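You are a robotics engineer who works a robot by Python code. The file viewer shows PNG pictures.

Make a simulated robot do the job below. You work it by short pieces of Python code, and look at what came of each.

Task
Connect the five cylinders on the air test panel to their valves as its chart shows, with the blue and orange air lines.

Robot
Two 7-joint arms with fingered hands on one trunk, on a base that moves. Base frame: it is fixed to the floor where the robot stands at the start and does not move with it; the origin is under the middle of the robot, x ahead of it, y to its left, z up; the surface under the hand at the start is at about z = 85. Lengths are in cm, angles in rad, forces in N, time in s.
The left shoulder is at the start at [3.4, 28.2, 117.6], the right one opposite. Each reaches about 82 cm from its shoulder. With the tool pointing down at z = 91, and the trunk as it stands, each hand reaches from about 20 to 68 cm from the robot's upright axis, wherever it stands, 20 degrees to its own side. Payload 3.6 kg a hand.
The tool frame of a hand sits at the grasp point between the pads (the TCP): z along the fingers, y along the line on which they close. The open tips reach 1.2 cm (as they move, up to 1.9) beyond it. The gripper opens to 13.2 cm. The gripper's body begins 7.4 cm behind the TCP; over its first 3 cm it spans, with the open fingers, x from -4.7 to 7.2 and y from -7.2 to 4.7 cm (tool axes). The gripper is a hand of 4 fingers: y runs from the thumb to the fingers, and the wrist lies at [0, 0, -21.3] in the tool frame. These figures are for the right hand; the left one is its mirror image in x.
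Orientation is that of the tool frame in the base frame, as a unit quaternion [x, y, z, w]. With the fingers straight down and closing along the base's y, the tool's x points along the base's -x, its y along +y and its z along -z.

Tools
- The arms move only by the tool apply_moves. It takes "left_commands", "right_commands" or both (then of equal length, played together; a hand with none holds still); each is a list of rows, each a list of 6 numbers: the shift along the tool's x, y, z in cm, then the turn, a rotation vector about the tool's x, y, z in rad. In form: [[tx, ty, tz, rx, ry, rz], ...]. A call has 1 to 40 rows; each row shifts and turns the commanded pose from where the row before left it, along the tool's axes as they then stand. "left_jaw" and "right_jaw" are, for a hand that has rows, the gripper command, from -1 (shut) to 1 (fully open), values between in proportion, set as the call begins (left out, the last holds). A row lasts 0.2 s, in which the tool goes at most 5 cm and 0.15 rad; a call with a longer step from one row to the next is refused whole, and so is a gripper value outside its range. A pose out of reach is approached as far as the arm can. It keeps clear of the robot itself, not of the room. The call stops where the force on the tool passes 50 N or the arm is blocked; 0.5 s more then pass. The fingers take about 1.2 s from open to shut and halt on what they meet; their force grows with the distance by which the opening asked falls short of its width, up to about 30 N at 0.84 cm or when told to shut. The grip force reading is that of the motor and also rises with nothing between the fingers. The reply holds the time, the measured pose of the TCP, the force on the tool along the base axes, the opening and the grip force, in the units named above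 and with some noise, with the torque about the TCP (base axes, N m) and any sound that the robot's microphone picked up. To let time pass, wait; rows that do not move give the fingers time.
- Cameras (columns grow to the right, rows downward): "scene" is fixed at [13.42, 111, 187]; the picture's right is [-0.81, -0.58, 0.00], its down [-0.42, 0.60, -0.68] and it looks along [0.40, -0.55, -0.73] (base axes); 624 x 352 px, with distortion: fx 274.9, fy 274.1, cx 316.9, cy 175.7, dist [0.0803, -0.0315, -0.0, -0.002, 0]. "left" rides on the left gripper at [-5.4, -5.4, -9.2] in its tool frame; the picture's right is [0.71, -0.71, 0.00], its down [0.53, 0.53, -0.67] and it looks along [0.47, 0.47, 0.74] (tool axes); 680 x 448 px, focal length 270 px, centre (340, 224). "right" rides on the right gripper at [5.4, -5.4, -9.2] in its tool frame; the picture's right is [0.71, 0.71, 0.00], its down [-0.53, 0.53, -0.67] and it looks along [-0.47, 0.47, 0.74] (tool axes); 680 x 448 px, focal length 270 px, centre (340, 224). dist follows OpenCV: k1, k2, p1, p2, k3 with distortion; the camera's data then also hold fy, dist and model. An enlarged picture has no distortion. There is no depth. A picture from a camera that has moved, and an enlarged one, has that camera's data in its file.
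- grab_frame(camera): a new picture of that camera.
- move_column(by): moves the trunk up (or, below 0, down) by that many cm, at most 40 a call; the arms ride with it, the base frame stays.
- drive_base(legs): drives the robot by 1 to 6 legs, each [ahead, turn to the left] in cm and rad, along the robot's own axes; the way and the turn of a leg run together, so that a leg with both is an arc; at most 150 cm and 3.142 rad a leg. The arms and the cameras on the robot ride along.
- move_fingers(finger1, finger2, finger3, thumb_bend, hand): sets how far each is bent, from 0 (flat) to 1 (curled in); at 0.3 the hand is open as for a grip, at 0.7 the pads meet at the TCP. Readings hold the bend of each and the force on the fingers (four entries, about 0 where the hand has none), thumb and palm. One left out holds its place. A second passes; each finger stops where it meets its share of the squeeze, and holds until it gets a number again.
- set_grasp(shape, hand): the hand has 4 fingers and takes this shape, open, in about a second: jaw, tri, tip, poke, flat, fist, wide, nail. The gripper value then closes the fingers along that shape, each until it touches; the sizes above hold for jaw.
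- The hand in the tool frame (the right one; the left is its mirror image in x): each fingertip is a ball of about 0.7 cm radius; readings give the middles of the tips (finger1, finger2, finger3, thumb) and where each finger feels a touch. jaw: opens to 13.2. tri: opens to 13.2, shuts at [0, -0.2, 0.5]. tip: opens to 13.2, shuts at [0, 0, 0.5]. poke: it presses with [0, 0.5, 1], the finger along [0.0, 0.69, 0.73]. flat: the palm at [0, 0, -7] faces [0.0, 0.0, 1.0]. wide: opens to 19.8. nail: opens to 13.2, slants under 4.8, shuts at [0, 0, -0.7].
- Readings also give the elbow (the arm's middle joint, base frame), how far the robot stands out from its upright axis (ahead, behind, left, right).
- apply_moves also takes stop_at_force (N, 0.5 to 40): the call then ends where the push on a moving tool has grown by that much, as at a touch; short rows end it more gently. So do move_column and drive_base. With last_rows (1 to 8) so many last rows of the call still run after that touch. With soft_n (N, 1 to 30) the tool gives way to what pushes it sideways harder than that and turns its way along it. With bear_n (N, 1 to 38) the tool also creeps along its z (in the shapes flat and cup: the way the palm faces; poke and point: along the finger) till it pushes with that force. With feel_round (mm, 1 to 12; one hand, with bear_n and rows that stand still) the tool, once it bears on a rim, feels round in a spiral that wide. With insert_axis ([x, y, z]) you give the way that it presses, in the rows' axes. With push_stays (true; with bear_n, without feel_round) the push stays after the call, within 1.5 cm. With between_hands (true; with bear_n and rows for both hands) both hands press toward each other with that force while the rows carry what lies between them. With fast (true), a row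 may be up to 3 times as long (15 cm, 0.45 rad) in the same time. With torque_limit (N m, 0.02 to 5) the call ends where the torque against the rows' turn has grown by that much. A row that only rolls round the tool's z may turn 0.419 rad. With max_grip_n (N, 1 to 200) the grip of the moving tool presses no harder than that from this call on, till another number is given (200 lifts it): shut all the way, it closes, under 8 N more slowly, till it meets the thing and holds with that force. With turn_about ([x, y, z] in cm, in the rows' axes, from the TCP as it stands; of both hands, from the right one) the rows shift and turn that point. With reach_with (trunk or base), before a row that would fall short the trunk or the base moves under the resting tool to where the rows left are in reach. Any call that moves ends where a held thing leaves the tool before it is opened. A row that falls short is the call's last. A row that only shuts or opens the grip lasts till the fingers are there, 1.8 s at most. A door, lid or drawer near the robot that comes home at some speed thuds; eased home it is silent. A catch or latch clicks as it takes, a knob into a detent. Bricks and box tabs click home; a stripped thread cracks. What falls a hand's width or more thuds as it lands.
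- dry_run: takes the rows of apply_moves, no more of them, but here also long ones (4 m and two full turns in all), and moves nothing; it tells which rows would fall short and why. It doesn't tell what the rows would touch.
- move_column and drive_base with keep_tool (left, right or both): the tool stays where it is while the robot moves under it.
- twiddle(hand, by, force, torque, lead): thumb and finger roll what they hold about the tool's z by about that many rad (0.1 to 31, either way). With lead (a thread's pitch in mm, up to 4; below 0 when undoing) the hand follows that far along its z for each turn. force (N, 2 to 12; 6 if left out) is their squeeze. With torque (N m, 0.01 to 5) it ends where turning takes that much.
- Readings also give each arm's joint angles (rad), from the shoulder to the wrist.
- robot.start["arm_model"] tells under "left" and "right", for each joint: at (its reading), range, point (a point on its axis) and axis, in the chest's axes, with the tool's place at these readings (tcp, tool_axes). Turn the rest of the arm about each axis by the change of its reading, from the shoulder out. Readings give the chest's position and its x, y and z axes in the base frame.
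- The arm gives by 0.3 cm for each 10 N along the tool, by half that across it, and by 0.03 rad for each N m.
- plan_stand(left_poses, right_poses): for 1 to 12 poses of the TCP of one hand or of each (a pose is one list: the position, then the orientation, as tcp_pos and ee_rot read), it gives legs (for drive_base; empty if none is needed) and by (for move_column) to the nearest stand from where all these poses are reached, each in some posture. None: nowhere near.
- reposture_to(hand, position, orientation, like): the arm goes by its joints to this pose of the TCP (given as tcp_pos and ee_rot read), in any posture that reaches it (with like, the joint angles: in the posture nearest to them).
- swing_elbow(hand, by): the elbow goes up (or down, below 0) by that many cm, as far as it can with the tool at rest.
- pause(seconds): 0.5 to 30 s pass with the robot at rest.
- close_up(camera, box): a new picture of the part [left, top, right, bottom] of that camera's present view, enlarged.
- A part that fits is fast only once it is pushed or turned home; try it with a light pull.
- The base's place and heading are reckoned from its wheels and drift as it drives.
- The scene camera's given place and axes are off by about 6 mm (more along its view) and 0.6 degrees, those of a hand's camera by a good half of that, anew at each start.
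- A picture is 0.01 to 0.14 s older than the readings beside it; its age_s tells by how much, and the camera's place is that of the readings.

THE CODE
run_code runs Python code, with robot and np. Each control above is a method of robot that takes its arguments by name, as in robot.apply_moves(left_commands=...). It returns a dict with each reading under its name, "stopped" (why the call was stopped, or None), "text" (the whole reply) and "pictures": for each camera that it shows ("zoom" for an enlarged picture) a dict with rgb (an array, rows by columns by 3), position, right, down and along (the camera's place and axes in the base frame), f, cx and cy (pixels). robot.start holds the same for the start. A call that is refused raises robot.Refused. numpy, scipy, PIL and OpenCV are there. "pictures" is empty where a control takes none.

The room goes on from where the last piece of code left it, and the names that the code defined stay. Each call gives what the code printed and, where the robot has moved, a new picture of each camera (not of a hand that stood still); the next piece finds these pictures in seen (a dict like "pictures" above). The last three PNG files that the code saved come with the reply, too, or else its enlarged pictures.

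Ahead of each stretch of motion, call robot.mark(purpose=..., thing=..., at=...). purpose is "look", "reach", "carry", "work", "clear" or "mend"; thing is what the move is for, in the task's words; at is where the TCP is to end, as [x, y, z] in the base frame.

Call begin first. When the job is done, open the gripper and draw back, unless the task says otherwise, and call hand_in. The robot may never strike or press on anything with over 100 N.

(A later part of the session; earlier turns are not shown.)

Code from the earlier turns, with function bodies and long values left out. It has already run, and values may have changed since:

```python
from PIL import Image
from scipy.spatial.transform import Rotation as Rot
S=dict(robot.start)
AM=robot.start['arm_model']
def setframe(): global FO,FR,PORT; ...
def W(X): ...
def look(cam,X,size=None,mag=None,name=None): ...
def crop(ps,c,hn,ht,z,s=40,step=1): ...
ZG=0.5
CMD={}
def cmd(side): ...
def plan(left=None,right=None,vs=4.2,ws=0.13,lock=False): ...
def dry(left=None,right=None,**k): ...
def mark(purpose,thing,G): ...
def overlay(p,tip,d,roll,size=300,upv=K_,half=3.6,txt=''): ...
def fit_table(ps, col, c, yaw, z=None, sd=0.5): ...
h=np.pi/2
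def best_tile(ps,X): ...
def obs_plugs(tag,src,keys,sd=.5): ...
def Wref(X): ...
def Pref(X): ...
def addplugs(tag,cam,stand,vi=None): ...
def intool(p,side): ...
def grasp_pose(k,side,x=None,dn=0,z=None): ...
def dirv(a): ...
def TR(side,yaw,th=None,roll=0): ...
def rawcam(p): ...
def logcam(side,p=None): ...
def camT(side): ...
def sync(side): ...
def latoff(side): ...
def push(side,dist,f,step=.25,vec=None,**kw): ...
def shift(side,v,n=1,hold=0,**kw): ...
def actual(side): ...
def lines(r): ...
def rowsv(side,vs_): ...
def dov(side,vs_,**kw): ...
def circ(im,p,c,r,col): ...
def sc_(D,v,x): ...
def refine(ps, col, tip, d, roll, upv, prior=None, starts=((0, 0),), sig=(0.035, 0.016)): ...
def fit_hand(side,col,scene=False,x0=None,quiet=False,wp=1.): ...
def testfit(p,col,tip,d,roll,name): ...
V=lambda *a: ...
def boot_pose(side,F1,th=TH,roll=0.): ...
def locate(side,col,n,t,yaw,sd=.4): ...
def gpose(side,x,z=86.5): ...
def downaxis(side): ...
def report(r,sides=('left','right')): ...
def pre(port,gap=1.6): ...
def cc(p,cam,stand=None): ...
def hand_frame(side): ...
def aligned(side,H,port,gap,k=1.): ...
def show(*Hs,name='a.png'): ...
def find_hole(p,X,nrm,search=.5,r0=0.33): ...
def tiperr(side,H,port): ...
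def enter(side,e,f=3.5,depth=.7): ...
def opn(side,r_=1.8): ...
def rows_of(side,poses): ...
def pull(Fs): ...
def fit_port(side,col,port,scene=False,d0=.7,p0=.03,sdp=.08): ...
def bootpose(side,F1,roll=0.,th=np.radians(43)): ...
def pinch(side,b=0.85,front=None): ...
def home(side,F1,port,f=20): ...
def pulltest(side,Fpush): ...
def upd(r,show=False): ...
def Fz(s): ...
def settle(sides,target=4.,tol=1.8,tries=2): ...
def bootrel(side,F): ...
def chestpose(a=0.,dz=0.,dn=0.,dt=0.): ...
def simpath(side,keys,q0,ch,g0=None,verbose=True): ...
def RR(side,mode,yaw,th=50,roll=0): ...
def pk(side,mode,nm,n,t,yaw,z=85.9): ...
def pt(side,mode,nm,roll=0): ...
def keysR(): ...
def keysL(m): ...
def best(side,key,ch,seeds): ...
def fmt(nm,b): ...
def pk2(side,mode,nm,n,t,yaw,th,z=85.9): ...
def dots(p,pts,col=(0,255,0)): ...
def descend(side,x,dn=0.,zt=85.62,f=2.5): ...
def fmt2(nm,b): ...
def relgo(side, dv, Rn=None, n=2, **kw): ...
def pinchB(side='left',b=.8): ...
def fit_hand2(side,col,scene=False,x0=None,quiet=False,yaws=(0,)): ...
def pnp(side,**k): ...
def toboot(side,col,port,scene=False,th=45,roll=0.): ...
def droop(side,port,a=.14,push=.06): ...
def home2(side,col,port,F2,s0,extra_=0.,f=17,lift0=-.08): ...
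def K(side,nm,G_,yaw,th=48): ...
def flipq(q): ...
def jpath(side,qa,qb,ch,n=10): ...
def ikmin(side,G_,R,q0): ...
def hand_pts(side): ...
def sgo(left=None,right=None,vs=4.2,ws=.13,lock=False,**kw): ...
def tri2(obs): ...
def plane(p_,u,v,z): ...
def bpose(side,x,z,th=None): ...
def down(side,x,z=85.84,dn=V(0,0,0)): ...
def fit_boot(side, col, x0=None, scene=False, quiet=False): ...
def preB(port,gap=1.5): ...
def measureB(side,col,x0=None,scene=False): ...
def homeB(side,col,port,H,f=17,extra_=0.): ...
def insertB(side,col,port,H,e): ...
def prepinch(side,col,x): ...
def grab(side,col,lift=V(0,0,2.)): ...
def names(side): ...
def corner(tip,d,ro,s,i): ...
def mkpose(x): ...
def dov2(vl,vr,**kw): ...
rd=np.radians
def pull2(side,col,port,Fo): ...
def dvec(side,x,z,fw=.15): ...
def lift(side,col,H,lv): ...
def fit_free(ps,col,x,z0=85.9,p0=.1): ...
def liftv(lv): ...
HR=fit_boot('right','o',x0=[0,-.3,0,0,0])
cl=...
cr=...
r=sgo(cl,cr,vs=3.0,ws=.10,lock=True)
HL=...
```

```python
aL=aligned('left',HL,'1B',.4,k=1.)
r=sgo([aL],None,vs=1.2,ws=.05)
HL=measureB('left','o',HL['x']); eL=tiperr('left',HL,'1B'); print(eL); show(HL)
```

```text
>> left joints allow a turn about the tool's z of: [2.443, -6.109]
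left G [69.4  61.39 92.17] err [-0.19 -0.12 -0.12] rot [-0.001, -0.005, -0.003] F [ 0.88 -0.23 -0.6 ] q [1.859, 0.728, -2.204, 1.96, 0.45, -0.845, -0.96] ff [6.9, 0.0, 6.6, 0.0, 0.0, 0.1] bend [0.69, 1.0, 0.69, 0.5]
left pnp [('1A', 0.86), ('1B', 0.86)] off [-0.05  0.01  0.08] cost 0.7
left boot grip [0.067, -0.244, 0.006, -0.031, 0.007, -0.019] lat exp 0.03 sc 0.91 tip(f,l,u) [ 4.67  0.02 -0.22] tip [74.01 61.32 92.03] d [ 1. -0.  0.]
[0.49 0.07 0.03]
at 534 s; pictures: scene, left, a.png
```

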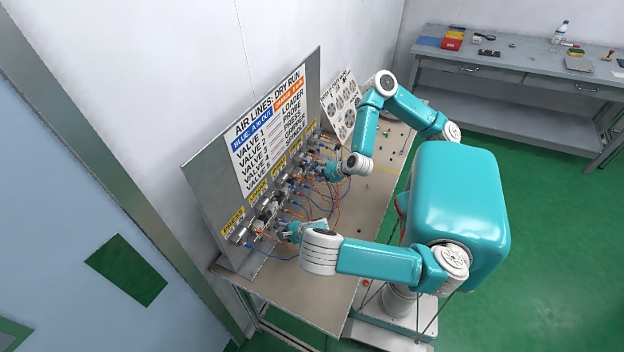

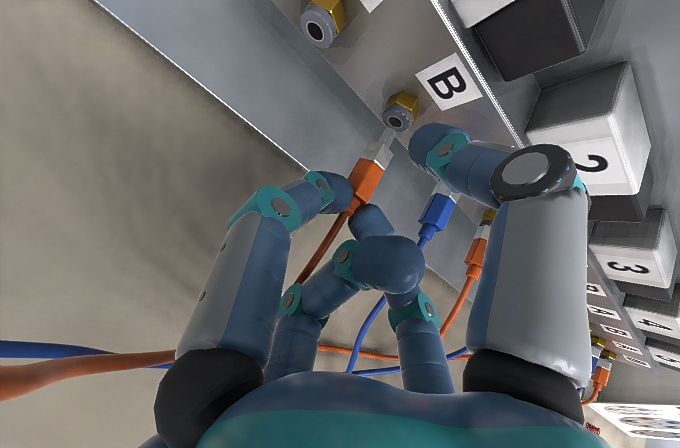

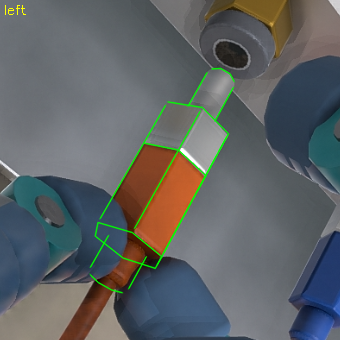

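```python
H2L=insertB('left','o','1B',HL,eL); ims=[H2L]
if H2L['dep']>.2:
    r,FoL,F3=homeB('left','o','1B',H2L,f=20,extra_=.1); ims.append(F3)
    if 'snap' in r['text']:
        fp,F4=pull2('left','o','1B',FoL*.8); ims.append(F4)
show(*ims)
```

```text
left moved [0.78 0.15 0.18] F [0.01 0.1  0.2 ] ff [7.6, 0.0, 6.6, 0.1, 0.0, 0.1] | stopped in row 6 (left hand): the force on the tool changed by as much as was asked; the commanded pose now lies on the row's line, as far along as th
  depth by travel 0.29 [[-0.72, -0.17, 1.16], [0.72, -0.17, 1.08]]
left pnp [('1A', 0.86)] off [-0.   -0.04  0.  ] cost 0.1
left boot grip [0.048, -0.212, -0.0, -0.032, 0.007, -0.009] lat exp 0.04 sc 0.80 tip(f,l,u) [ 4.65  0.02 -0.21] tip [74.81 61.42 92.14] d [ 1. -0. -0.]
tip rel. port [0.31 0.04 0.09]
left moved [ 0.99 -0.15 -0.02] F [-16.58   1.39   1.1 ] ff [16.6, 0.1, 11.0, 0.0, 0.0, 0.0] | heard: snap
   [[-0.67, -0.18, 0.98], [0.61, -0.21, 0.89]] [[-0.96, -0.04, 0.44], [0.81, 0.03, 0.39]]
left pnp [('1A', 0.83)] off [-0.02  0.04 -0.02] cost 0.2
1B depth 1.24 pitch 0.049 yaw 0.030 roll 0.08 off [0.05 0.08] sc 0.77 boot [-3.25 -0.09 -0.14]
left moved [-0.04  0.09 -0.01] F [ 2.   -0.1   1.16] ff [6.1, 0.1, 5.9, 0.1, 0.0, 0.0] | 
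left pnp [('1A', 0.85)] off [-0.07  0.   -0.04] cost 0.4
1B depth 1.26 pitch 0.060 yaw 0.013 roll 1.01 off [0.01 0.09] sc 0.80 boot [-3.23 -0.05 -0.17]
at 539 s; pictures: scene, left, a.png
```

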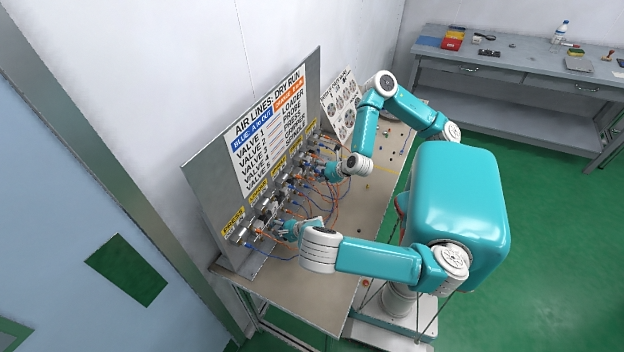

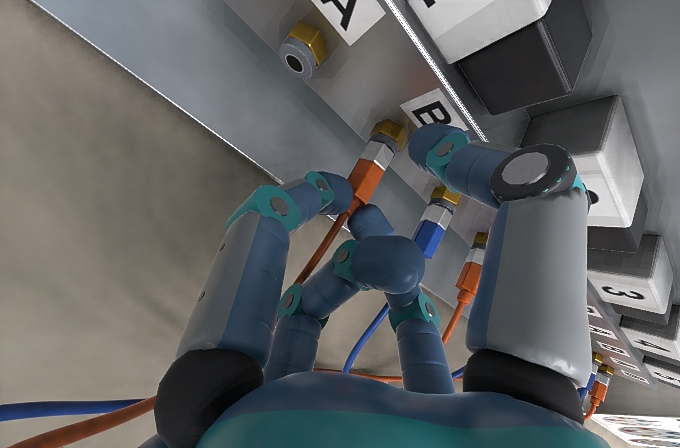

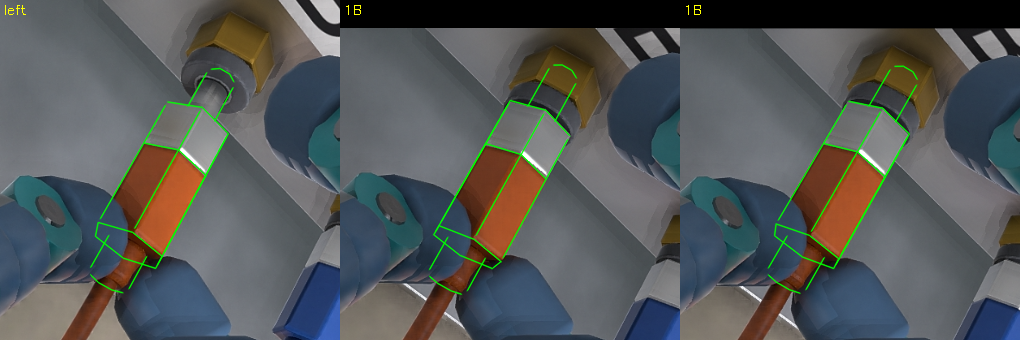

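```python
mark('clear','orange air line of valve 1, left plug',cmd('left')[0]); opn('left',1.45); sync('left'); sync('right')
gl,Rl=cmd('left')
wl=[(gl+V(-2.2,-.4,3.2),Rl),(V(60,61,98.5),TR('left',.3,rd(45))),(V(54,71,102),TR('left',.95,rd(45))),(V(52,83,101),TR('left',1.2,rd(45)))]
wr=[(V(63.3,41.3,109),TR('right',-.15,rd(46))),(V(63.5,43,109),TR('right',-.12,rd(46))),(V(64.5,51,107.5),TR('right',-.04,rd(46))),(preB('LoI'),TR('right',0,rd(46)))]
ch=chestpose(); print(ch[0])
simpath('left',[('w',)+w for w in wl],S['left_joint angles'],ch)
kr=[('w',)+w for w in wr]+[('back',V(66,55,108),TR('right',0,rd(46))),('a',V(58,35,108),TR('right',.3,rd(46))),('b',V(52,10,103),TR('right',.8,rd(48))),('c',V(43,-12,95),TR('right',1.4,rd(50))),('L10',V(39.4,-15.35,85.9),TR('right',h,rd(52)))]+[('d%d'%t,V(39.6,t,88),TR('right',h,rd(52))) for t in (-5,5,15,25,35,45,55)]
simpath('right',kr,S['right_joint angles'],ch)
dry(wl,wr,lock=True);
```

```text
[ 17.46  38.35 117.29]
  w     err 0.0 worst 0.0 mg 0.49 j4 [1.35, 0.91, -1.47, 2.02, 0.56, -1.16, -1.61] elb [ 41.  87. 117.]
  w     err 0.0 worst 0.0 mg 0.22 j4 [1.59, 0.86, -1.61, 2.29, 0.76, -1.55, -1.11] elb [ 43.  84. 123.]
  w     err 0.0 worst 0.0 mg 0.18 j4 [1.86, 0.95, -1.8, 2.34, 1.19, -1.72, -0.59] elb [ 41.  84. 131.]
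  w     err 0.0 worst 0.0 mg 0.19 j4 [1.58, 1.29, -1.64, 2.32, 1.05, -1.81, -0.74] elb [ 33.  92. 126.]
  w     err 0.0 worst 0.0 mg 0.42 j6 [2.05, 0.5, -1.61, 1.92, 1.26, -1.58, -0.99] elb [ 53.  17. 134.]
  w     err 0.0 worst 0.0 mg 0.43 j6 [2.04, 0.47, -1.59, 1.87, 1.25, -1.57, -1.03] elb [ 53.  18. 134.]
  w     err 0.0 worst 0.0 mg 0.46 j6 [1.99, 0.25, -1.55, 1.58, 1.18, -1.54, -1.17] elb [ 52.  24. 130.]
  w     err 0.0 worst 0.0 mg 0.50 j2 [1.86, 0.1, -1.49, 1.27, 1.03, -1.49, -1.37] elb [ 52.  27. 125.]
  back  err 0.0 worst 0.0 mg 0.48 j6 [1.96, 0.15, -1.5, 1.38, 1.13, -1.52, -1.32] elb [ 52.  27. 128.]
  a     err 0.0 worst 0.0 mg 0.06 j4 [1.89, 0.87, -1.51, 2.45, 1.01, -1.47, -1.2] elb [ 53.   5. 132.]
  b     err 11.7 worst 23.5 mg 0.02 j4 [0.73, 2.37, -1.18, 2.49, -0.41, 0.08, -1.11] elb [ 21. -14. 136.]
  c     err 0.0 worst 1.6 mg 0.41 j2 [0.45, 2.15, -1.57, 1.74, 0.06, 1.2, -2.56] elb [ 26. -17. 132.]
  L10   err 0.0 worst 0.0 mg 0.25 j7 [-0.22, 1.83, -1.01, 1.41, -0.02, 1.32, -2.75] elb [ 29. -20. 123.]
  d-5   err 0.0 worst 0.0 mg 0.28 j7 [0.12, 2.01, -1.32, 1.89, 0.03, 0.99, -2.72] elb [ 29. -18. 128.]
  d5    err 0.0 worst 0.0 mg 0.30 j4 [0.17, 1.99, -1.26, 2.22, -0.02, 0.65, -2.59] elb [ 29. -18. 128.]
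  d15   err 0.0 worst 0.0 mg 0.08 j4 [-0.27, 1.77, -0.61, 2.43, -0.64, 0.34, -1.85] elb [ 29. -20. 122.]
  d25   err 4.5 worst 4.5 mg 0.02 j4 [-0.07, 1.3, -0.64, 2.49, -1.89, 0.61, -0.58] elb [ 29. -18. 107.]
  d35   err 2.7 worst 4.8 mg 0.02 j4 [0.11, 0.8, -0.78, 2.49, -2.29, 1.01, -0.25] elb [32. -9. 94.]
  d45   err 0.0 worst 0.0 mg 0.14 j4 [0.37, 0.5, -1.03, 2.37, -2.53, 1.11, 0.01] elb [38.  1. 91.]
  d55   err 0.0 worst 0.0 mg 0.23 j5 [0.67, 0.27, -1.22, 2.11, -2.63, 1.04, 0.27] elb [45. 10. 94.]
14 rows; every row is in reach
left fingertips at the last pose, as now bent (base frame): [[37.4, 90.8, 100.9], [38.5, 88.5, 105.3], [40.5, 90.0, 101.0], [39.6, 93.2, 103.8]]
right fingertips at the last pose, as now bent (base frame): [[59.3, 64.9, 104.8], [57.2, 65.4, 109.1], [59.1, 66.4, 104.8], [61.9, 66.1, 107.7]]
at 540 s; pictures: scene
```

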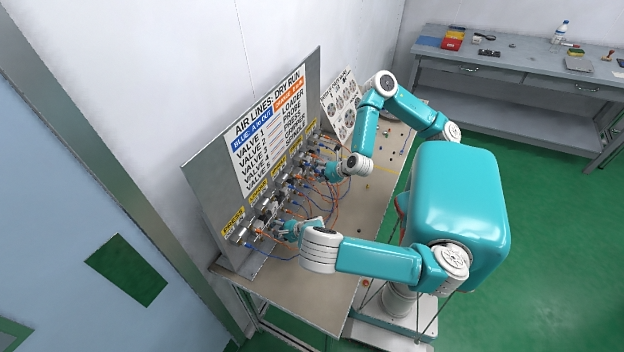

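```python
wl[-1]=(V(52,82,99),TR('left',1.2,rd(46))); wl[-2]=(V(54,71,100.5),TR('left',.95,rd(45)))
mark('carry','orange air line plug to LOADER IN',preB('LoI'))
r=sgo(wl,wr,vs=3.4,ws=.12,lock=True)
if r and not r['stopped']:
    HR=measureB('right','o',HR['x']); show(HR)
    z=look('scene',V(62,55,92),mag=3); Image.fromarray(z['rgb']).save('c.png')
```

```text
>> left joints allow a turn about the tool's z of: [2.618, -3.665] | right joints allow a turn about the tool's z of: [4.712, 0.0]
left G [52.1  82.15 98.9 ] err [ 0.1   0.15 -0.1 ] rot [-0.003, -0.0, 0.003] F [-0.47 -0.43  0.6 ] q [1.969, 1.122, -2.183, 2.306, 1.119, -1.532, -0.513] ff [0.0, 0.0, 0.0, 0.0, 0.0, 0.1] bend [0.65, 1.0, 0.65, 0.5]
right G [ 68.42  55.59 104.79] err [-0.08 -0.01  0.05] rot [-0.004, -0.007, -0.003] F [-0.88  0.23 -0.5 ] q [1.953, 0.101, -1.613, 1.276, 1.152, -1.401, -1.318] ff [6.7, 0.0, 6.7, 0.0, 0.1, 0.0] bend [0.69, 1.0, 0.69, 0.5]
right pnp [('LoI', 0.81)] off [0.07 0.   0.06] cost 0.5
right boot grip [-0.104, -0.32, 0.003, -0.018, -0.011, 0.011] lat exp -0.05 sc 1.04 tip(f,l,u) [ 4.5  -0.04 -0.31] tip [ 73.15  55.53 104.3 ] d [ 1.   -0.01 -0.03]
at 543 s; pictures: scene, right, left, a.png, c.png
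```

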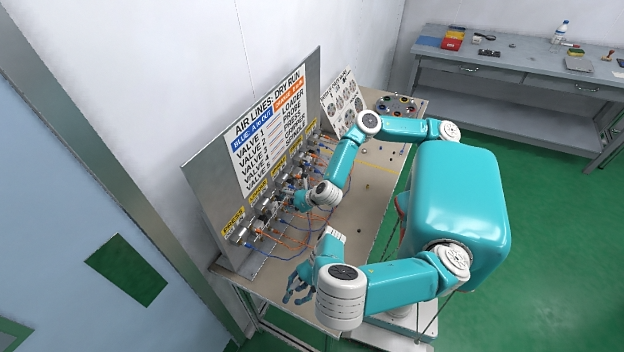

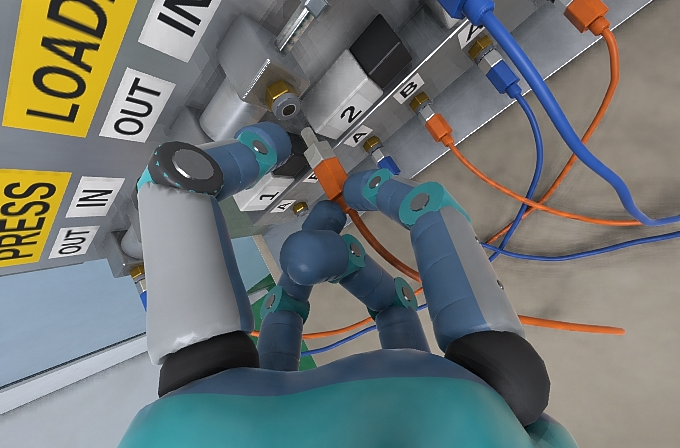

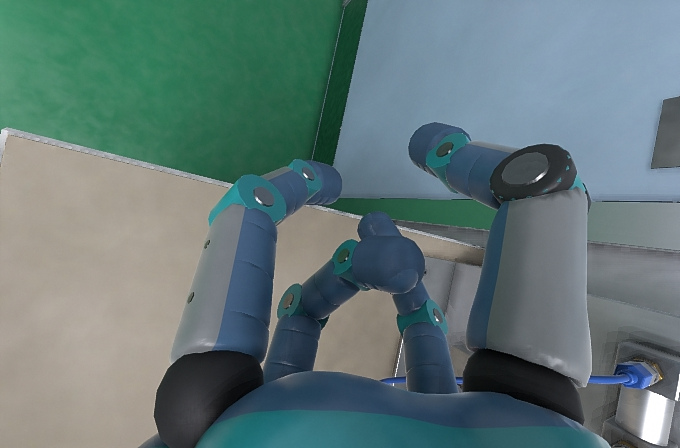

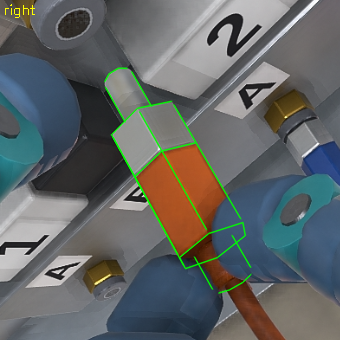

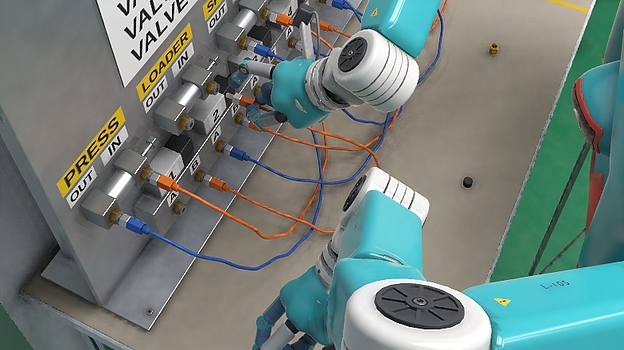

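```python
aR=aligned('right',HR,'LoI',.4,k=.9); aR=(aR[0]-V(0,0,.04),aR[1])
r=sgo(None,[aR],vs=1.2,ws=.05)
HR=measureB('right','o',HR['x']); HRs=measureB('right','o',HR['x'],scene=True); show(HR,HRs)
eR=tiperr('right',HR,'LoI'); eRs=tiperr('right',HRs,'LoI'); print(eR,eRs)
```

```text
>> right joints allow a turn about the tool's z of: [4.887, -0.175]
right G [ 69.42  55.65 104.84] err [-0.1   0.05  0.03] rot [-0.002, -0.0, 0.004] F [ 0.01 -0.61  0.6 ] q [1.95, 0.108, -1.627, 1.274, 1.126, -1.381, -1.326] ff [6.7, 0.0, 6.8, 0.1, 0.1, 0.0] bend [0.69, 1.0, 0.69, 0.5]
right pnp [('LoI', 0.81)] off [-0.   -0.02 -0.01] cost 0.0
right boot grip [-0.12, -0.286, 0.0, -0.017, -0.01, -0.002] lat exp -0.05 sc 1.07 tip(f,l,u) [ 4.48 -0.05 -0.29] tip [ 74.04  55.52 104.58] d [ 1.    0.   -0.01]
right pnp [('LoI', 0.81)] off [-0.   -0.02 -0.01] cost 0.0
right boot grip [-0.076, -0.375, 0.006, -0.017, -0.012, 0.04] lat exp -0.05 sc 1.80 tip(f,l,u) [ 4.52 -0.02 -0.35] tip [ 74.09  55.55 104.52] d [1. 0. 0.]
[0.45 0.08 0.  ] [0.41 0.05 0.06]
at 544 s; pictures: scene, right, a.png
```

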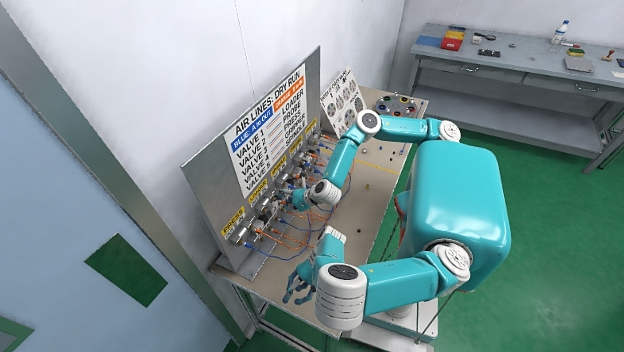

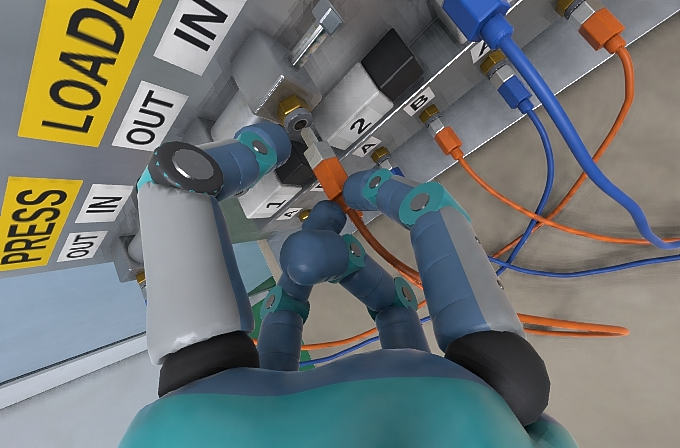

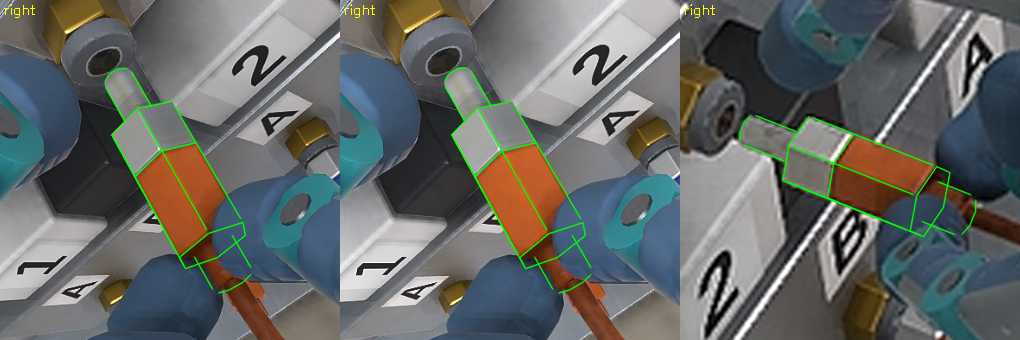

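```python
H2R=insertB('right','o','LoI',HR,V(.43,.06,.03)); ims=[H2R]
if H2R['dep']>.2:
    r,FoR,F3=homeB('right','o','LoI',H2R,f=19,extra_=.15); ims.append(F3)
    if 'snap' in r['text']:
        fp,F4=pull2('right','o','LoI',FoR*.8); ims.append(F4)
show(*ims)
```

```text
right moved [0.83 0.2  0.07] F [-2.06  0.41 -0.6 ] ff [7.0, 0.1, 7.1, 0.1, 0.0, 0.1] | stopped in row 6 (right hand): the force on the tool changed by as much as was asked; the commanded pose now lies on the row's line, as far along as t
  depth by travel 0.40 [[0.67, -0.2, 1.26], [-0.7, -0.09, 1.14]]
right pnp [('LoO', 0.86)] off [-0.   -0.05 -0.05] cost 0.3
right boot grip [-0.097, -0.345, 0.005, -0.012, -0.029, 0.038] lat exp -0.02 sc 0.91 tip(f,l,u) [ 4.5  -0.09 -0.32] tip [ 74.89  55.64 104.58] d [ 1.   -0.02  0.  ]
tip rel. port [ 0.4   0.03 -0.  ]
right moved [ 0.9  -0.01  0.01] F [-11.66  -0.87  -1.1 ] ff [11.8, 0.0, 11.3, 0.1, 0.0, 0.0] | heard: snap
   [[0.69, -0.18, 0.98], [-0.65, -0.11, 1.0]] [[0.9, -0.03, 0.49], [-0.73, -0.06, 0.4]]
right pnp [('LoO', 0.8)] off [ 0.1  -0.04  0.  ] cost 0.6
LoI depth 1.28 pitch -0.006 yaw -0.026 roll -0.01 off [-0.02  0.01] sc 0.78 boot [-3.21  0.09  0.03]
right moved [-0.3  -0.05 -0.17] F [-0.01  0.97  2.19] ff [5.6, 0.0, 5.8, 0.1, 0.1, 0.0] | 
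right pnp [('LoO', 0.78)] off [ 0.15 -0.03  0.03] cost 1.0
LoI depth 1.25 pitch 0.066 yaw -0.006 roll -0.03 off [0.   0.08] sc 0.82 boot [-3.24  0.03 -0.22]
at 549 s; pictures: scene, right, a.png
```

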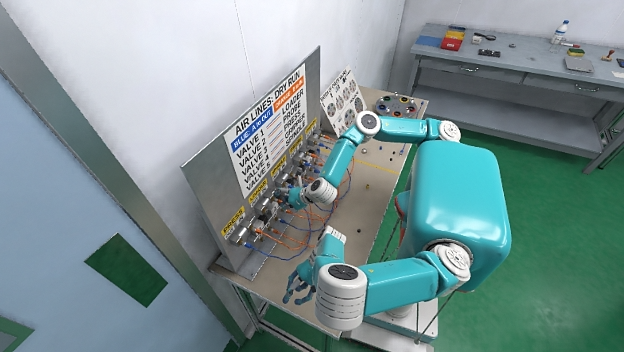

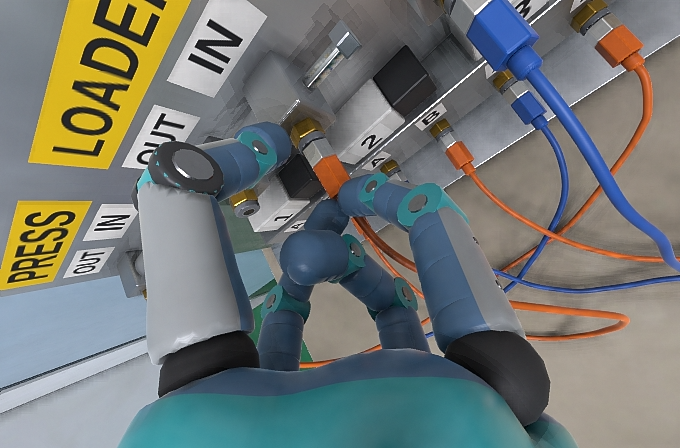

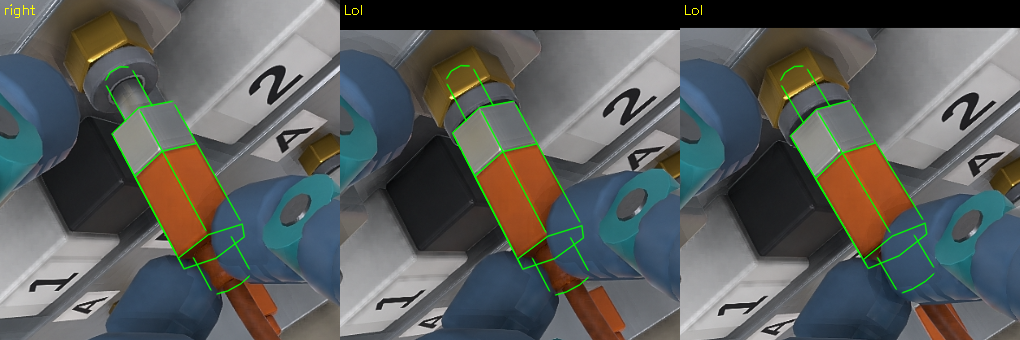

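```python
mark('clear','orange air line of valve 1, right plug',cmd('right')[0]); opn('right',1.45); sync('left'); sync('right')
print(np.round(AM['right']['range'],2).tolist())
for dz in (10,14):
    ch=chestpose(0,dz); print('dz',dz)
    kr=[('up',cmd('right')[0]+V(0,0,dz),cmd('right')[1]),('a',V(64,30,112),TR('right',-.1,rd(46))),('b',V(60,5,104),TR('right',0,rd(48))),('b2',V(52,-15,98),TR('right',.6,rd(48))),('c',V(42,-17,92),TR('right',1.35,rd(50))),('L10',V(39.4,-15.35,85.9),TR('right',h,rd(50)))]+[('d%d'%t,V(39.6,t,88),TR('right',h,rd(50))) for t in (-5,5,15,25,35,45,55)]
    simpath('right',kr,S['right_joint angles'],ch)
zs=look('scene',V(41,-12,86),mag=6); Image.fromarray(zs['rgb']).resize((1248,704)).save('a.png')
z2=look('scene',V(45,-35,86),mag=4); Image.fromarray(crop([z2],(46,-35),14,40,85.3,s=15,step=4)).save('c.png')
```

```text
[[-1.15, 2.97], [-0.4, 2.57], [-2.57, 2.57], [0.03, 2.51], [-2.86, 2.86], [-2.01, 2.01], [-3.0, 3.0]]
dz 10
  up    err 0.0 worst 0.0 mg 0.50 j2 [1.81, 0.1, -1.47, 1.2, 0.95, -1.46, -1.45] elb [ 53.  27. 134.]
  a     err 0.0 worst 0.0 mg 0.24 j4 [1.78, 0.8, -1.67, 2.28, 0.93, -1.59, -0.97] elb [ 55.   6. 138.]
  b     err 5.5 worst 8.1 mg 0.02 j4 [0.3, 1.7, -0.79, 2.49, 0.27, -1.08, -1.47] elb [ 33. -19. 131.]
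  b2    err 0.0 worst 0.0 mg 0.52 j2 [-0.19, 2.05, -1.08, 1.84, -2.18, -0.71, 0.42] elb [ 30. -18. 139.]
  c     err 2.6 worst 2.6 mg 0.02 j5 [0.35, 1.74, -1.72, 1.31, -2.84, -1.24, 0.35] elb [ 31. -20. 130.]
  L10   err 0.4 worst 1.6 mg 0.02 j5 [0.6, 1.52, -2.14, 1.16, -2.84, -1.27, 0.12] elb [ 35. -18. 125.]
  d-5   err 2.9 worst 2.9 mg 0.02 j5 [0.87, 1.67, -2.26, 1.68, -2.84, -0.9, 0.17] elb [ 35. -19. 130.]
  d5    err 0.1 worst 1.3 mg 0.02 j5 [0.93, 1.63, -2.24, 1.98, -2.84, -0.56, 0.14] elb [ 36. -18. 130.]
  d15   err 0.0 worst 0.0 mg 0.32 j4 [0.98, 1.46, -2.23, 2.19, -2.29, -0.28, -0.32] elb [ 41. -16. 127.]
  d25   err 0.0 worst 0.0 mg 0.23 j4 [-0.05, 1.12, -0.85, 2.28, -1.96, 0.54, -0.78] elb [ 28. -16. 112.]
  d35   err 0.0 worst 0.0 mg 0.26 j4 [-0.01, 0.72, -0.86, 2.25, -2.31, 0.85, -0.53] elb [ 27.  -8. 103.]
  d45   err 0.0 worst 0.0 mg 0.32 j5 [0.16, 0.45, -1.02, 2.11, -2.54, 0.93, -0.31] elb [31.  1. 99.]
  d55   err 0.0 worst 0.0 mg 0.20 j5 [0.4, 0.21, -1.19, 1.86, -2.67, 0.89, -0.06] elb [37. 10. 99.]
dz 14
  up    err 0.0 worst 0.0 mg 0.50 j2 [1.81, 0.1, -1.47, 1.2, 0.95, -1.46, -1.45] elb [ 53.  27. 138.]
  a     err 0.0 worst 0.0 mg 0.26 j4 [1.68, 0.76, -1.71, 2.25, 0.81, -1.6, -0.93] elb [ 56.   6. 139.]
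  b     err 0.9 worst 3.7 mg 0.02 j4 [0.31, 1.6, -0.93, 2.49, 0.12, -1.09, -1.45] elb [ 34. -19. 131.]
  b2    err 0.0 worst 0.0 mg 0.64 j5 [-0.08, 1.91, -1.16, 1.77, -2.22, -0.66, 0.4] elb [ 29. -19. 139.]
  c     err 0.0 worst 0.0 mg 0.02 j5 [0.38, 1.62, -1.8, 1.19, -2.84, -1.24, 0.3] elb [ 32. -19. 131.]
  L10   err 0.0 worst 0.0 mg 0.06 j5 [0.49, 1.39, -2.09, 0.99, -2.8, -1.31, 0.11] elb [ 35. -18. 125.]
  d-5   err 0.2 worst 0.2 mg 0.02 j5 [0.71, 1.55, -2.15, 1.56, -2.84, -0.9, 0.11] elb [ 36. -18. 131.]
  d5    err 0.0 worst 0.0 mg 0.18 j5 [0.85, 1.49, -2.24, 1.86, -2.68, -0.59, -0.01] elb [ 38. -17. 130.]
  d15   err 0.0 worst 0.0 mg 0.40 j3 [0.87, 1.35, -2.16, 2.06, -2.24, -0.32, -0.37] elb [ 41. -15. 128.]
  d25   err 0.0 worst 0.0 mg 0.36 j4 [-0.01, 1.08, -0.95, 2.15, -1.9, 0.47, -0.9] elb [ 28. -15. 115.]
  d35   err 0.0 worst 0.0 mg 0.40 j4 [-0.02, 0.7, -0.89, 2.12, -2.28, 0.75, -0.65] elb [ 27.  -7. 106.]
  d45   err 0.0 worst 0.0 mg 0.35 j5 [0.11, 0.42, -1.01, 1.98, -2.51, 0.84, -0.44] elb [ 30.   1. 102.]
  d55   err 0.0 worst 0.0 mg 0.21 j5 [0.31, 0.18, -1.16, 1.73, -2.65, 0.8, -0.21] elb [ 34.  10. 102.]
at 550 s; pictures: scene, a.png, c.png
```

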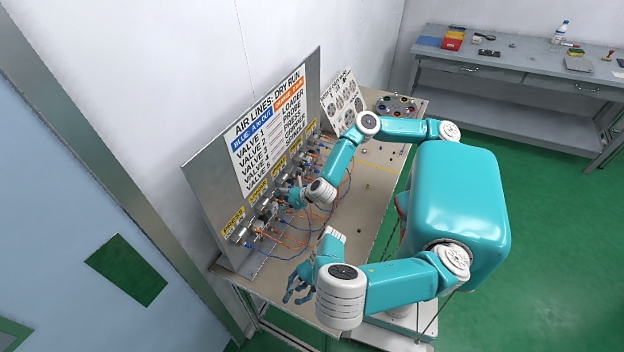

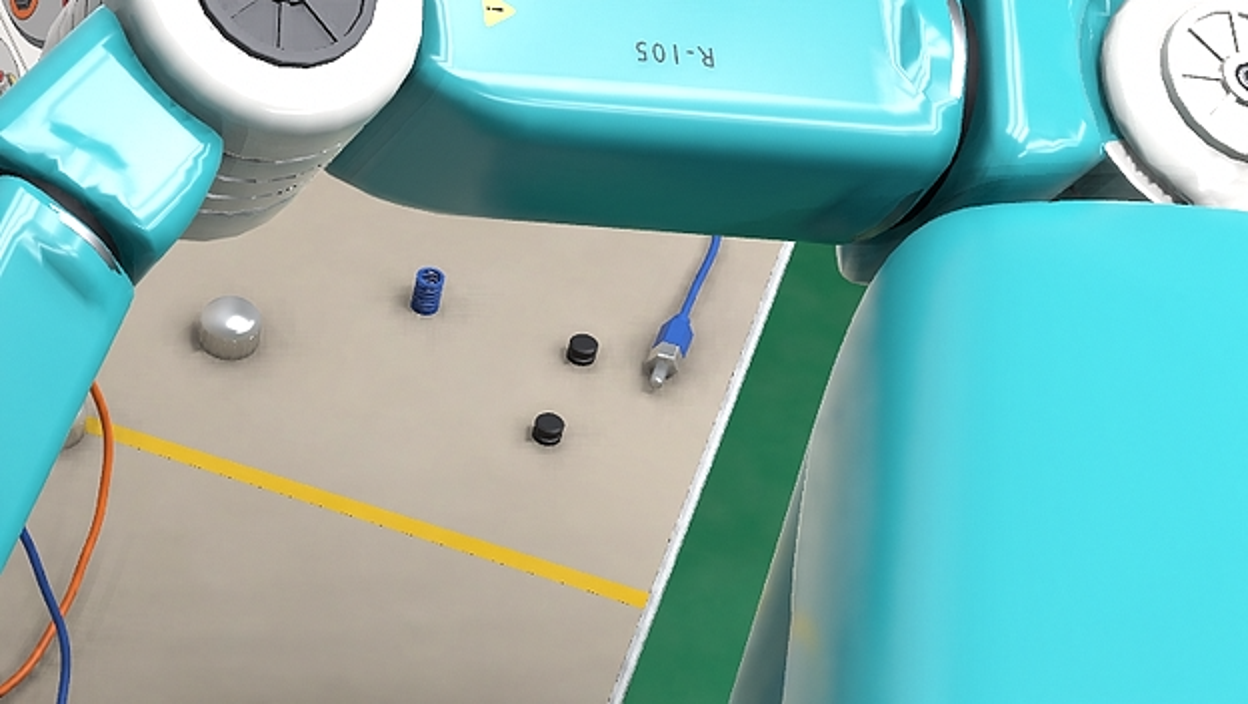

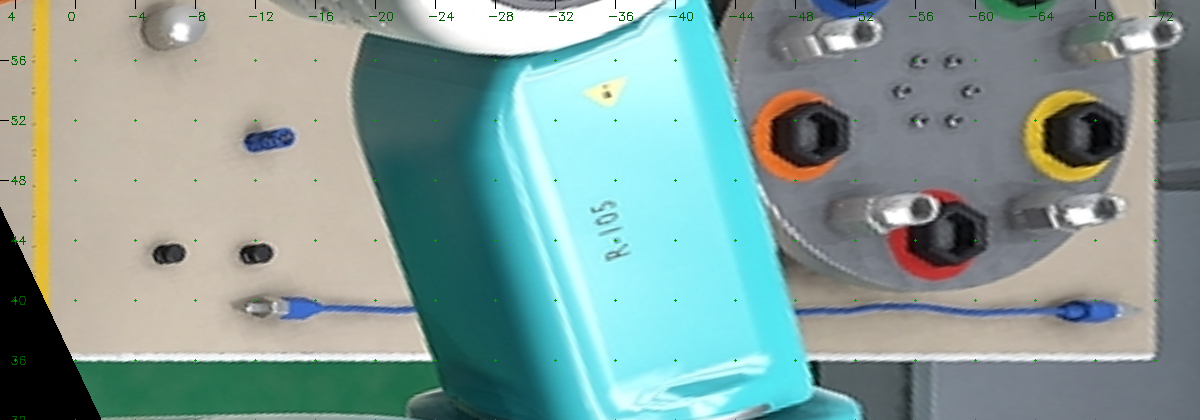

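```python
for dz,thd in ((10,42),(13,42),(13,35)):
    ch=chestpose(0,dz); print('dz',dz,'th',thd); t_=rd(thd)
    kr=[('up',cmd('right')[0]+V(0,0,dz),cmd('right')[1]),('a',V(60,28,110),TR('right',-.6,rd(44))),('b',V(50,2,99),TR('right',-1.3,t_)),('c',V(40,-14.5,90),TR('right',-h,t_)),('L10',V(39.4,-15.35,85.9),TR('right',-h,t_))]+[('d%d'%t,V(39.4,t,86),TR('right',-h,t_)) for t in (-5,5,20,35,42,50)]
    simpath('right',kr,S['right_joint angles'],ch)
    simpath('left',[('L%d'%t,V(39.4,t,85.9),TR('left',h,rd(50))) for t in (66,50,42,36)],S['left_joint angles'],ch)
```

```text
dz 10 th 42
  up    err 0.0 worst 0.0 mg 0.50 j2 [1.81, 0.1, -1.47, 1.2, 0.95, -1.46, -1.45] elb [ 53.  27. 134.]
  a     err 0.0 worst 0.0 mg 0.36 j4 [1.96, 0.59, -1.84, 2.16, 1.33, -1.64, -0.45] elb [ 54.  14. 142.]
  b     err 0.0 worst 0.0 mg 0.04 j4 [1.31, 1.21, -1.85, 2.47, 1.01, -1.84, -0.05] elb [ 49.  -9. 129.]
  c     err 0.0 worst 0.0 mg 0.17 j4 [0.2, 1.59, -1.19, 2.34, 0.54, -1.61, -0.23] elb [ 32. -20. 126.]
  L10   err 0.0 worst 0.0 mg 0.30 j4 [0.15, 1.5, -1.2, 2.22, 0.46, -1.56, -0.24] elb [ 31. -19. 123.]
  d-5   err 0.0 worst 0.0 mg 0.16 j6 [0.5, 1.24, -1.52, 2.31, 0.58, -1.84, 0.02] elb [ 38. -15. 117.]
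  d5    err 0.0 worst 0.0 mg 0.25 j6 [1.03, 0.83, -2.01, 2.26, 0.97, -1.76, 0.5] elb [ 51.  -3. 117.]
  d20   err 0.0 worst 0.0 mg 0.39 j6 [1.29, 0.29, -2.02, 1.97, 1.41, -1.62, 0.65] elb [ 54.  16. 118.]
  d35   err 0.0 worst 0.0 mg 0.27 j6 [1.3, -0.09, -1.86, 1.46, 1.56, -1.74, 0.47] elb [ 50.  27. 116.]
  d42   err 0.0 worst 0.0 mg 0.11 j2 [1.25, -0.3, -1.76, 1.09, 1.49, -1.85, 0.31] elb [ 45.  31. 115.]
  d50   err 11.9 worst 11.9 mg 0.02 j2 [1.14, -0.38, -1.54, 0.69, 1.18, -1.99, 0.11] elb [ 42.  32. 113.]
  L66   err 0.0 worst 0.0 mg 0.28 j6 [1.33, 0.26, -2.11, 1.87, 1.29, -1.73, 0.35] elb [ 47.  70. 119.]
  L50   err 0.0 worst 0.0 mg 0.16 j6 [1.32, -0.17, -1.96, 1.42, 1.47, -1.84, 0.27] elb [ 44.  57. 116.]
  L42   err 1.4 worst 1.4 mg 0.02 j2 [1.19, -0.38, -1.85, 1.04, 1.33, -1.99, 0.11] elb [ 40.  52. 113.]
  L36   err 15.9 worst 15.9 mg 0.02 j2 [1.09, -0.38, -1.76, 0.7, 1.14, -1.99, -0.05] elb [ 39.  52. 111.]
dz 13 th 42
  up    err 0.0 worst 0.0 mg 0.50 j2 [1.81, 0.1, -1.47, 1.2, 0.95, -1.46, -1.45] elb [ 53.  27. 137.]
  a     err 0.0 worst 0.0 mg 0.38 j6 [1.9, 0.54, -1.87, 2.14, 1.27, -1.63, -0.41] elb [ 55.  14. 143.]
  b     err 0.0 worst 0.0 mg 0.10 j4 [1.22, 1.17, -1.85, 2.41, 0.93, -1.83, -0.04] elb [ 49.  -9. 130.]
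  c     err 0.0 worst 0.0 mg 0.26 j4 [0.2, 1.51, -1.22, 2.25, 0.49, -1.59, -0.23] elb [ 32. -19. 126.]
  L10   err 0.0 worst 0.0 mg 0.39 j4 [0.14, 1.41, -1.22, 2.12, 0.42, -1.54, -0.24] elb [ 31. -19. 123.]
  d-5   err 0.0 worst 0.0 mg 0.20 j6 [0.43, 1.18, -1.49, 2.21, 0.52, -1.81, -0.02] elb [ 37. -15. 118.]
  d5    err 0.0 worst 0.0 mg 0.23 j6 [0.91, 0.81, -1.95, 2.16, 0.89, -1.78, 0.42] elb [ 49.  -3. 117.]
  d20   err 0.0 worst 0.0 mg 0.36 j6 [1.19, 0.28, -2.01, 1.88, 1.33, -1.65, 0.6] elb [ 53.  15. 118.]
  d35   err 0.0 worst 0.0 mg 0.24 j6 [1.19, -0.11, -1.86, 1.36, 1.45, -1.77, 0.42] elb [ 48.  26. 116.]
  d42   err 0.0 worst 0.0 mg 0.07 j2 [1.12, -0.33, -1.74, 0.97, 1.33, -1.87, 0.23] elb [ 43.  31. 115.]
  d50   err 15.9 worst 15.9 mg 0.02 j2 [1.02, -0.38, -1.47, 0.58, 0.97, -1.99, 0.03] elb [ 41.  31. 114.]
  L66   err 0.0 worst 0.0 mg 0.25 j6 [1.22, 0.26, -2.09, 1.77, 1.2, -1.76, 0.3] elb [ 45.  71. 119.]
  L50   err 0.0 worst 0.0 mg 0.13 j6 [1.19, -0.18, -1.96, 1.31, 1.34, -1.88, 0.21] elb [ 42.  57. 116.]
  L42   err 3.3 worst 3.3 mg 0.02 j2 [1.04, -0.38, -1.82, 0.9, 1.13, -1.99, 0.01] elb [ 38.  52. 113.]
  L36   err 13.8 worst 13.8 mg 0.02 j2 [0.92, -0.38, -1.68, 0.71, 0.87, -1.99, -0.1] elb [ 36.  53. 111.]
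dz 13 th 35
  up    err 0.0 worst 0.0 mg 0.50 j2 [1.81, 0.1, -1.47, 1.2, 0.95, -1.46, -1.45] elb [ 53.  27. 137.]
  a     err 0.0 worst 0.0 mg 0.38 j6 [1.9, 0.54, -1.87, 2.14, 1.27, -1.63, -0.41] elb [ 55.  14. 143.]
  b     err 0.0 worst 0.0 mg 0.07 j4 [1.09, 1.29, -1.65, 2.44, 0.91, -1.77, -0.18] elb [ 46. -12. 129.]
  c     err 0.0 worst 0.0 mg 0.24 j4 [0.12, 1.59, -1.13, 2.27, 0.55, -1.41, -0.28] elb [ 31. -20. 129.]
  L10   err 0.0 worst 0.0 mg 0.37 j4 [0.08, 1.5, -1.16, 2.14, 0.47, -1.36, -0.28] elb [ 30. -19. 126.]
  d-5   err 0.0 worst 0.0 mg 0.26 j4 [0.33, 1.27, -1.36, 2.26, 0.5, -1.68, -0.1] elb [ 35. -16. 120.]
  d5    err 0.0 worst 0.0 mg 0.24 j6 [0.77, 0.94, -1.78, 2.24, 0.75, -1.77, 0.29] elb [ 46.  -8. 117.]
  d20   err 0.0 worst 0.0 mg 0.41 j6 [1.17, 0.38, -1.98, 1.98, 1.22, -1.6, 0.61] elb [ 54.  12. 118.]
  d35   err 0.0 worst 0.0 mg 0.34 j6 [1.22, -0.03, -1.84, 1.5, 1.41, -1.67, 0.48] elb [ 50.  24. 117.]
  d42   err 0.0 worst 0.0 mg 0.17 j2 [1.17, -0.23, -1.75, 1.17, 1.37, -1.75, 0.33] elb [ 46.  29. 116.]
  d50   err 13.8 worst 13.8 mg 0.02 j2 [1.05, -0.38, -1.52, 0.59, 1.04, -1.85, 0.03] elb [ 42.  32. 114.]
  L66   err 0.0 worst 0.0 mg 0.25 j6 [1.22, 0.26, -2.09, 1.77, 1.2, -1.76, 0.3] elb [ 45.  71. 119.]
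  L50   err 0.0 worst 0.0 mg 0.13 j6 [1.19, -0.18, -1.96, 1.31, 1.34, -1.88, 0.21] elb [ 42.  57. 116.]
  L42   err 3.3 worst 3.3 mg 0.02 j2 [1.04, -0.38, -1.82, 0.9, 1.13, -1.99, 0.01] elb [ 38.  52. 113.]
  L36   err 13.8 worst 13.8 mg 0.02 j2 [0.92, -0.38, -1.68, 0.71, 0.87, -1.99, -0.1] elb [ 36.  53. 111.]
at 550 s; pictures: none, as the robot has not moved
```

```python
mark('clear','orange air line of valve 1, right plug',cmd('right')[0]+V(0,0,8))
r=upd(robot.move_column(by=8)); print(r['stopped'],lines(r)[:200]); sync('left'); sync('right'); report(r); print(chestpose()[0],S['robot x, y, heading'])
xB=np.array([39.41,-13.02,1.57]); GB=V(39.41,-15.4,86.9); tB=rd(40)
wr=[(V(65,46,113),TR('right',-.25,rd(45))),(V(59,26,108),TR('right',-.75,rd(44))),(V(50,1,97),TR('right',-1.35,tB)),(V(40.5,-14.5,90.5),TR('right',-h,tB)),(GB,TR('right',-h,tB))]
dr=[(V(39.3,-5,86),TR('right',-h,tB)),(V(39.4,10,86),TR('right',-h,tB)),(V(39.5,30,86),TR('right',-h,rd(34))),(V(39.5,47,86),TR('right',-h,rd(28)))]
simpath('right',[('w',)+w for w in wr+dr],S['right_joint angles'],chestpose())
out,tr=plan(None,wr+dr,vs=4.8,ws=.145); rows=out['right']; print(len(rows))
def coarse(side,wps):
    P,R=CMD[side]; rows=[]
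    for G_,R1 in wps:
        Pw=W(G_-ZG*R1[:,2]); Rw=FR@R1; rows.append([float(a) for a in np.r_[R.T@(Pw-P),Rot.from_matrix(R.T@Rw).as_rotvec()]]); P,R=Pw,Rw
    return rows
print(robot.dry_run(right_commands=coarse('right',wr+dr))['text'][:800])
```

```text
None 
left [ 52.23  82.06 106.84] F [-0.44 -0.24  0.5 ] [0.1, 0.0, 0.0, 0.0, 0.1, 0.1] [[-1.54, -0.08, 0.5], [-0.02, -1.59, -3.92], [1.51, 0.03, 0.52], [0.09, -4.0, 0.62]] None
right [ 71.05  55.57 112.82] F [ 1.22  0.02 -0.5 ] [0.1, 0.0, 0.0, 0.0, 0.0, 0.1] [[1.61, 0.01, 0.5], [-0.03, -1.69, -3.84], [-1.48, -0.04, 0.51], [-0.01, -3.95, 0.46]] None
[ 17.26  38.4  125.25] [10.85, 40.65, 0.3]
  w     err 0.0 worst 0.0 mg 0.41 j6 [1.96, 0.29, -1.62, 1.63, 1.24, -1.6, -0.99] elb [ 53.  23. 138.]
  w     err 0.0 worst 0.0 mg 0.35 j6 [1.96, 0.59, -1.86, 2.15, 1.43, -1.66, -0.36] elb [ 54.  13. 140.]
  w     err 0.0 worst 0.0 mg 0.05 j4 [1.24, 1.29, -1.76, 2.46, 1.02, -1.83, -0.11] elb [ 47. -11. 127.]
  w     err 0.0 worst 0.0 mg 0.11 j4 [0.18, 1.69, -1.11, 2.4, 0.63, -1.56, -0.27] elb [ 31. -20. 127.]
  w     err 0.0 worst 0.0 mg 0.20 j4 [0.12, 1.61, -1.14, 2.31, 0.53, -1.52, -0.26] elb [ 31. -20. 124.]
  w     err 0.0 worst 0.0 mg 0.12 j4 [0.5, 1.31, -1.49, 2.39, 0.61, -1.83, 0.0] elb [ 38. -16. 117.]
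  w     err 0.0 worst 0.0 mg 0.24 j4 [1.22, 0.65, -2.08, 2.27, 1.17, -1.65, 0.64] elb [ 54.   4. 118.]
  w     err 0.0 worst 0.0 mg 0.44 j6 [1.39, 0.14, -1.89, 1.85, 1.52, -1.57, 0.61] elb [ 54.  21. 118.]
  w     err 0.0 worst 0.0 mg 0.15 j2 [1.36, -0.25, -1.68, 1.22, 1.5, -1.68, 0.36] elb [ 47.  31. 116.]
41
right hand would fall short: row 9 (row 9: the arm would meet the robot's body; short by 4.3 cm and 0.035 rad; the last pose is in reach with the trunk moved by -35.0 cm; with reach_with the robot looks for a place from which the rows are in reach)
right fingertips at the last pose, as now bent (base frame): [[30.2, 52.7, 85.8], [31.7, 53.5, 90.5], [33.3, 53.1, 85.8], [32.3, 49.4, 87.7]]
at 552 s; pictures: scene, right, left
```

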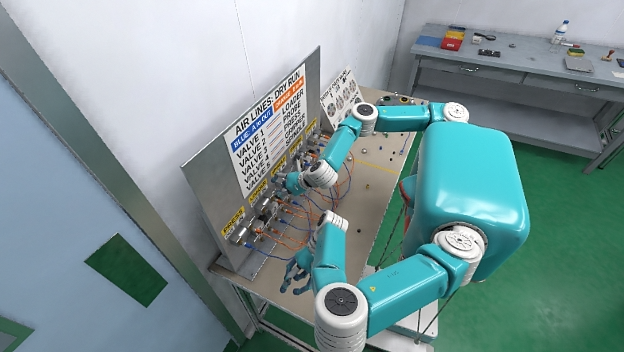

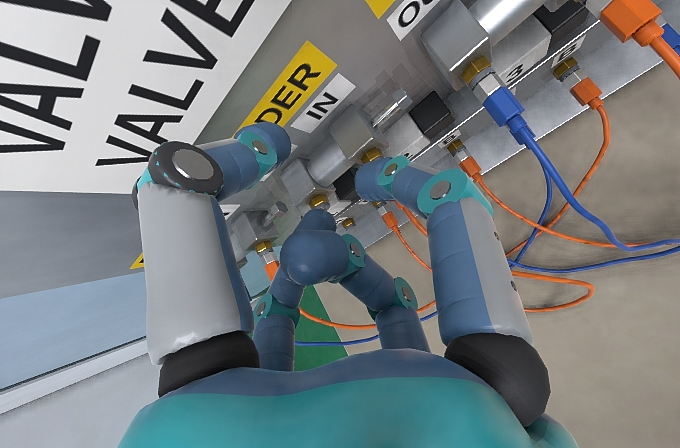

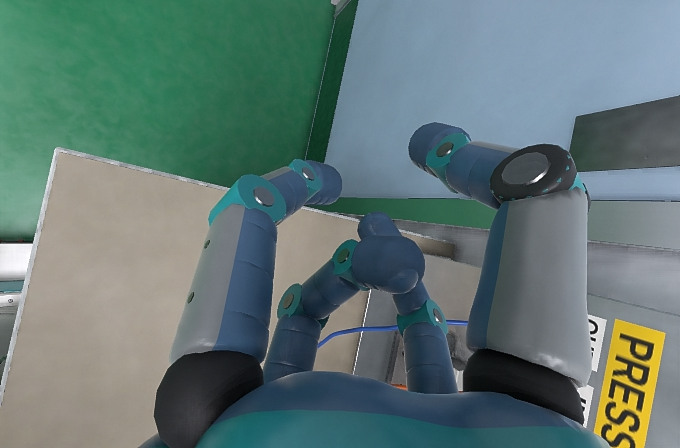

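```python
import re
def short(txt):
    if 'every row is in reach' in txt: return 'ok'
    m=re.search(r'(left|right) hand would fall short: (rows? [^(]*)\((.{0,110})',txt); return m.group(1)+' '+m.group(2)+m.group(3) if m else txt[:150]
for n_,thd,T in ((39.5,20,47),(39.5,12,48),(44,28,48),(48,28,49),(48,20,50)):
    d2=[(V(39.3,-5,86),TR('right',-h,tB)),(V(39.4,10,86),TR('right',-h,tB)),(V(39.5+(n_-39.5)*.5,30,86),TR('right',-h,rd(34))),(V(n_,T,86),TR('right',-h,rd(thd)))]
    print('R',n_,thd,T,short(robot.dry_run(right_commands=coarse('right',wr+d2))['text']))
rw=[wr[0],wr[1],wr[2],(V(42,-6,95),TR('right',-h,rd(45))),(V(42,-6,94),TR('right',-h,rd(45)))]
for n_,thd,T in ((39.5,48,47),(39.5,48,43),(39.5,42,42),(44,48,42),(48,48,42)):
    l2=[(V(50,80,102),TR('left',1.3,rd(46))),(V(48,76,99),TR('left',1.4,rd(46))),(V(45,70,96),TR('left',h,rd(thd))),(V(n_,58,92),TR('left',h,rd(thd))),(V(n_,T,85.9),TR('left',h,rd(thd)))]
    print('L',n_,thd,T,short(robot.dry_run(left_commands=coarse('left',l2),right_commands=coarse('right',rw))['text']))
```

```text
R 39.5 20 47 right row 9 row 9: the arm would meet the robot's body; short by 1.1 cm and 0.017 rad; the last pose is in reach with the 
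R 39.5 12 48 ok
R 44 28 48 right row 9 row 9: the arm would meet the robot's body; short by 4.5 cm and 0.035 rad; the last pose is in reach with the 
R 48 28 49 right row 9 row 9: the arm would meet the robot's body; short by 4.8 cm and 0.035 rad; the last pose is in reach with the 
R 48 20 50 right row 9 row 9: the arm would meet the robot's body; short by 3.1 cm and 0.035 rad; the last pose is in reach with the 
L 39.5 48 47 left row 5 row 5: the arm would meet the robot's body; short by 2.0 cm and 0.0 rad; the last pose is in reach with the tr
L 39.5 48 43 left row 5 row 5: the arm would meet the robot's body; short by 6.1 cm and 0.0 rad; the last pose is in reach with the tr
L 39.5 42 42 left row 5 row 5: the arm would meet the robot's body; short by 4.3 cm and 0.0 rad; the last pose is in reach with the tr
L 44 48 42 left row 5 row 5: the arm would meet the robot's body; short by 6.4 cm and 0.0 rad; the last pose is in reach with the tr
L 48 48 42 left row 5 row 5: the arm would meet the robot's body; short by 6.4 cm and 0.0 rad; the last pose is in reach with the tr
at 552 s; pictures: scene
```

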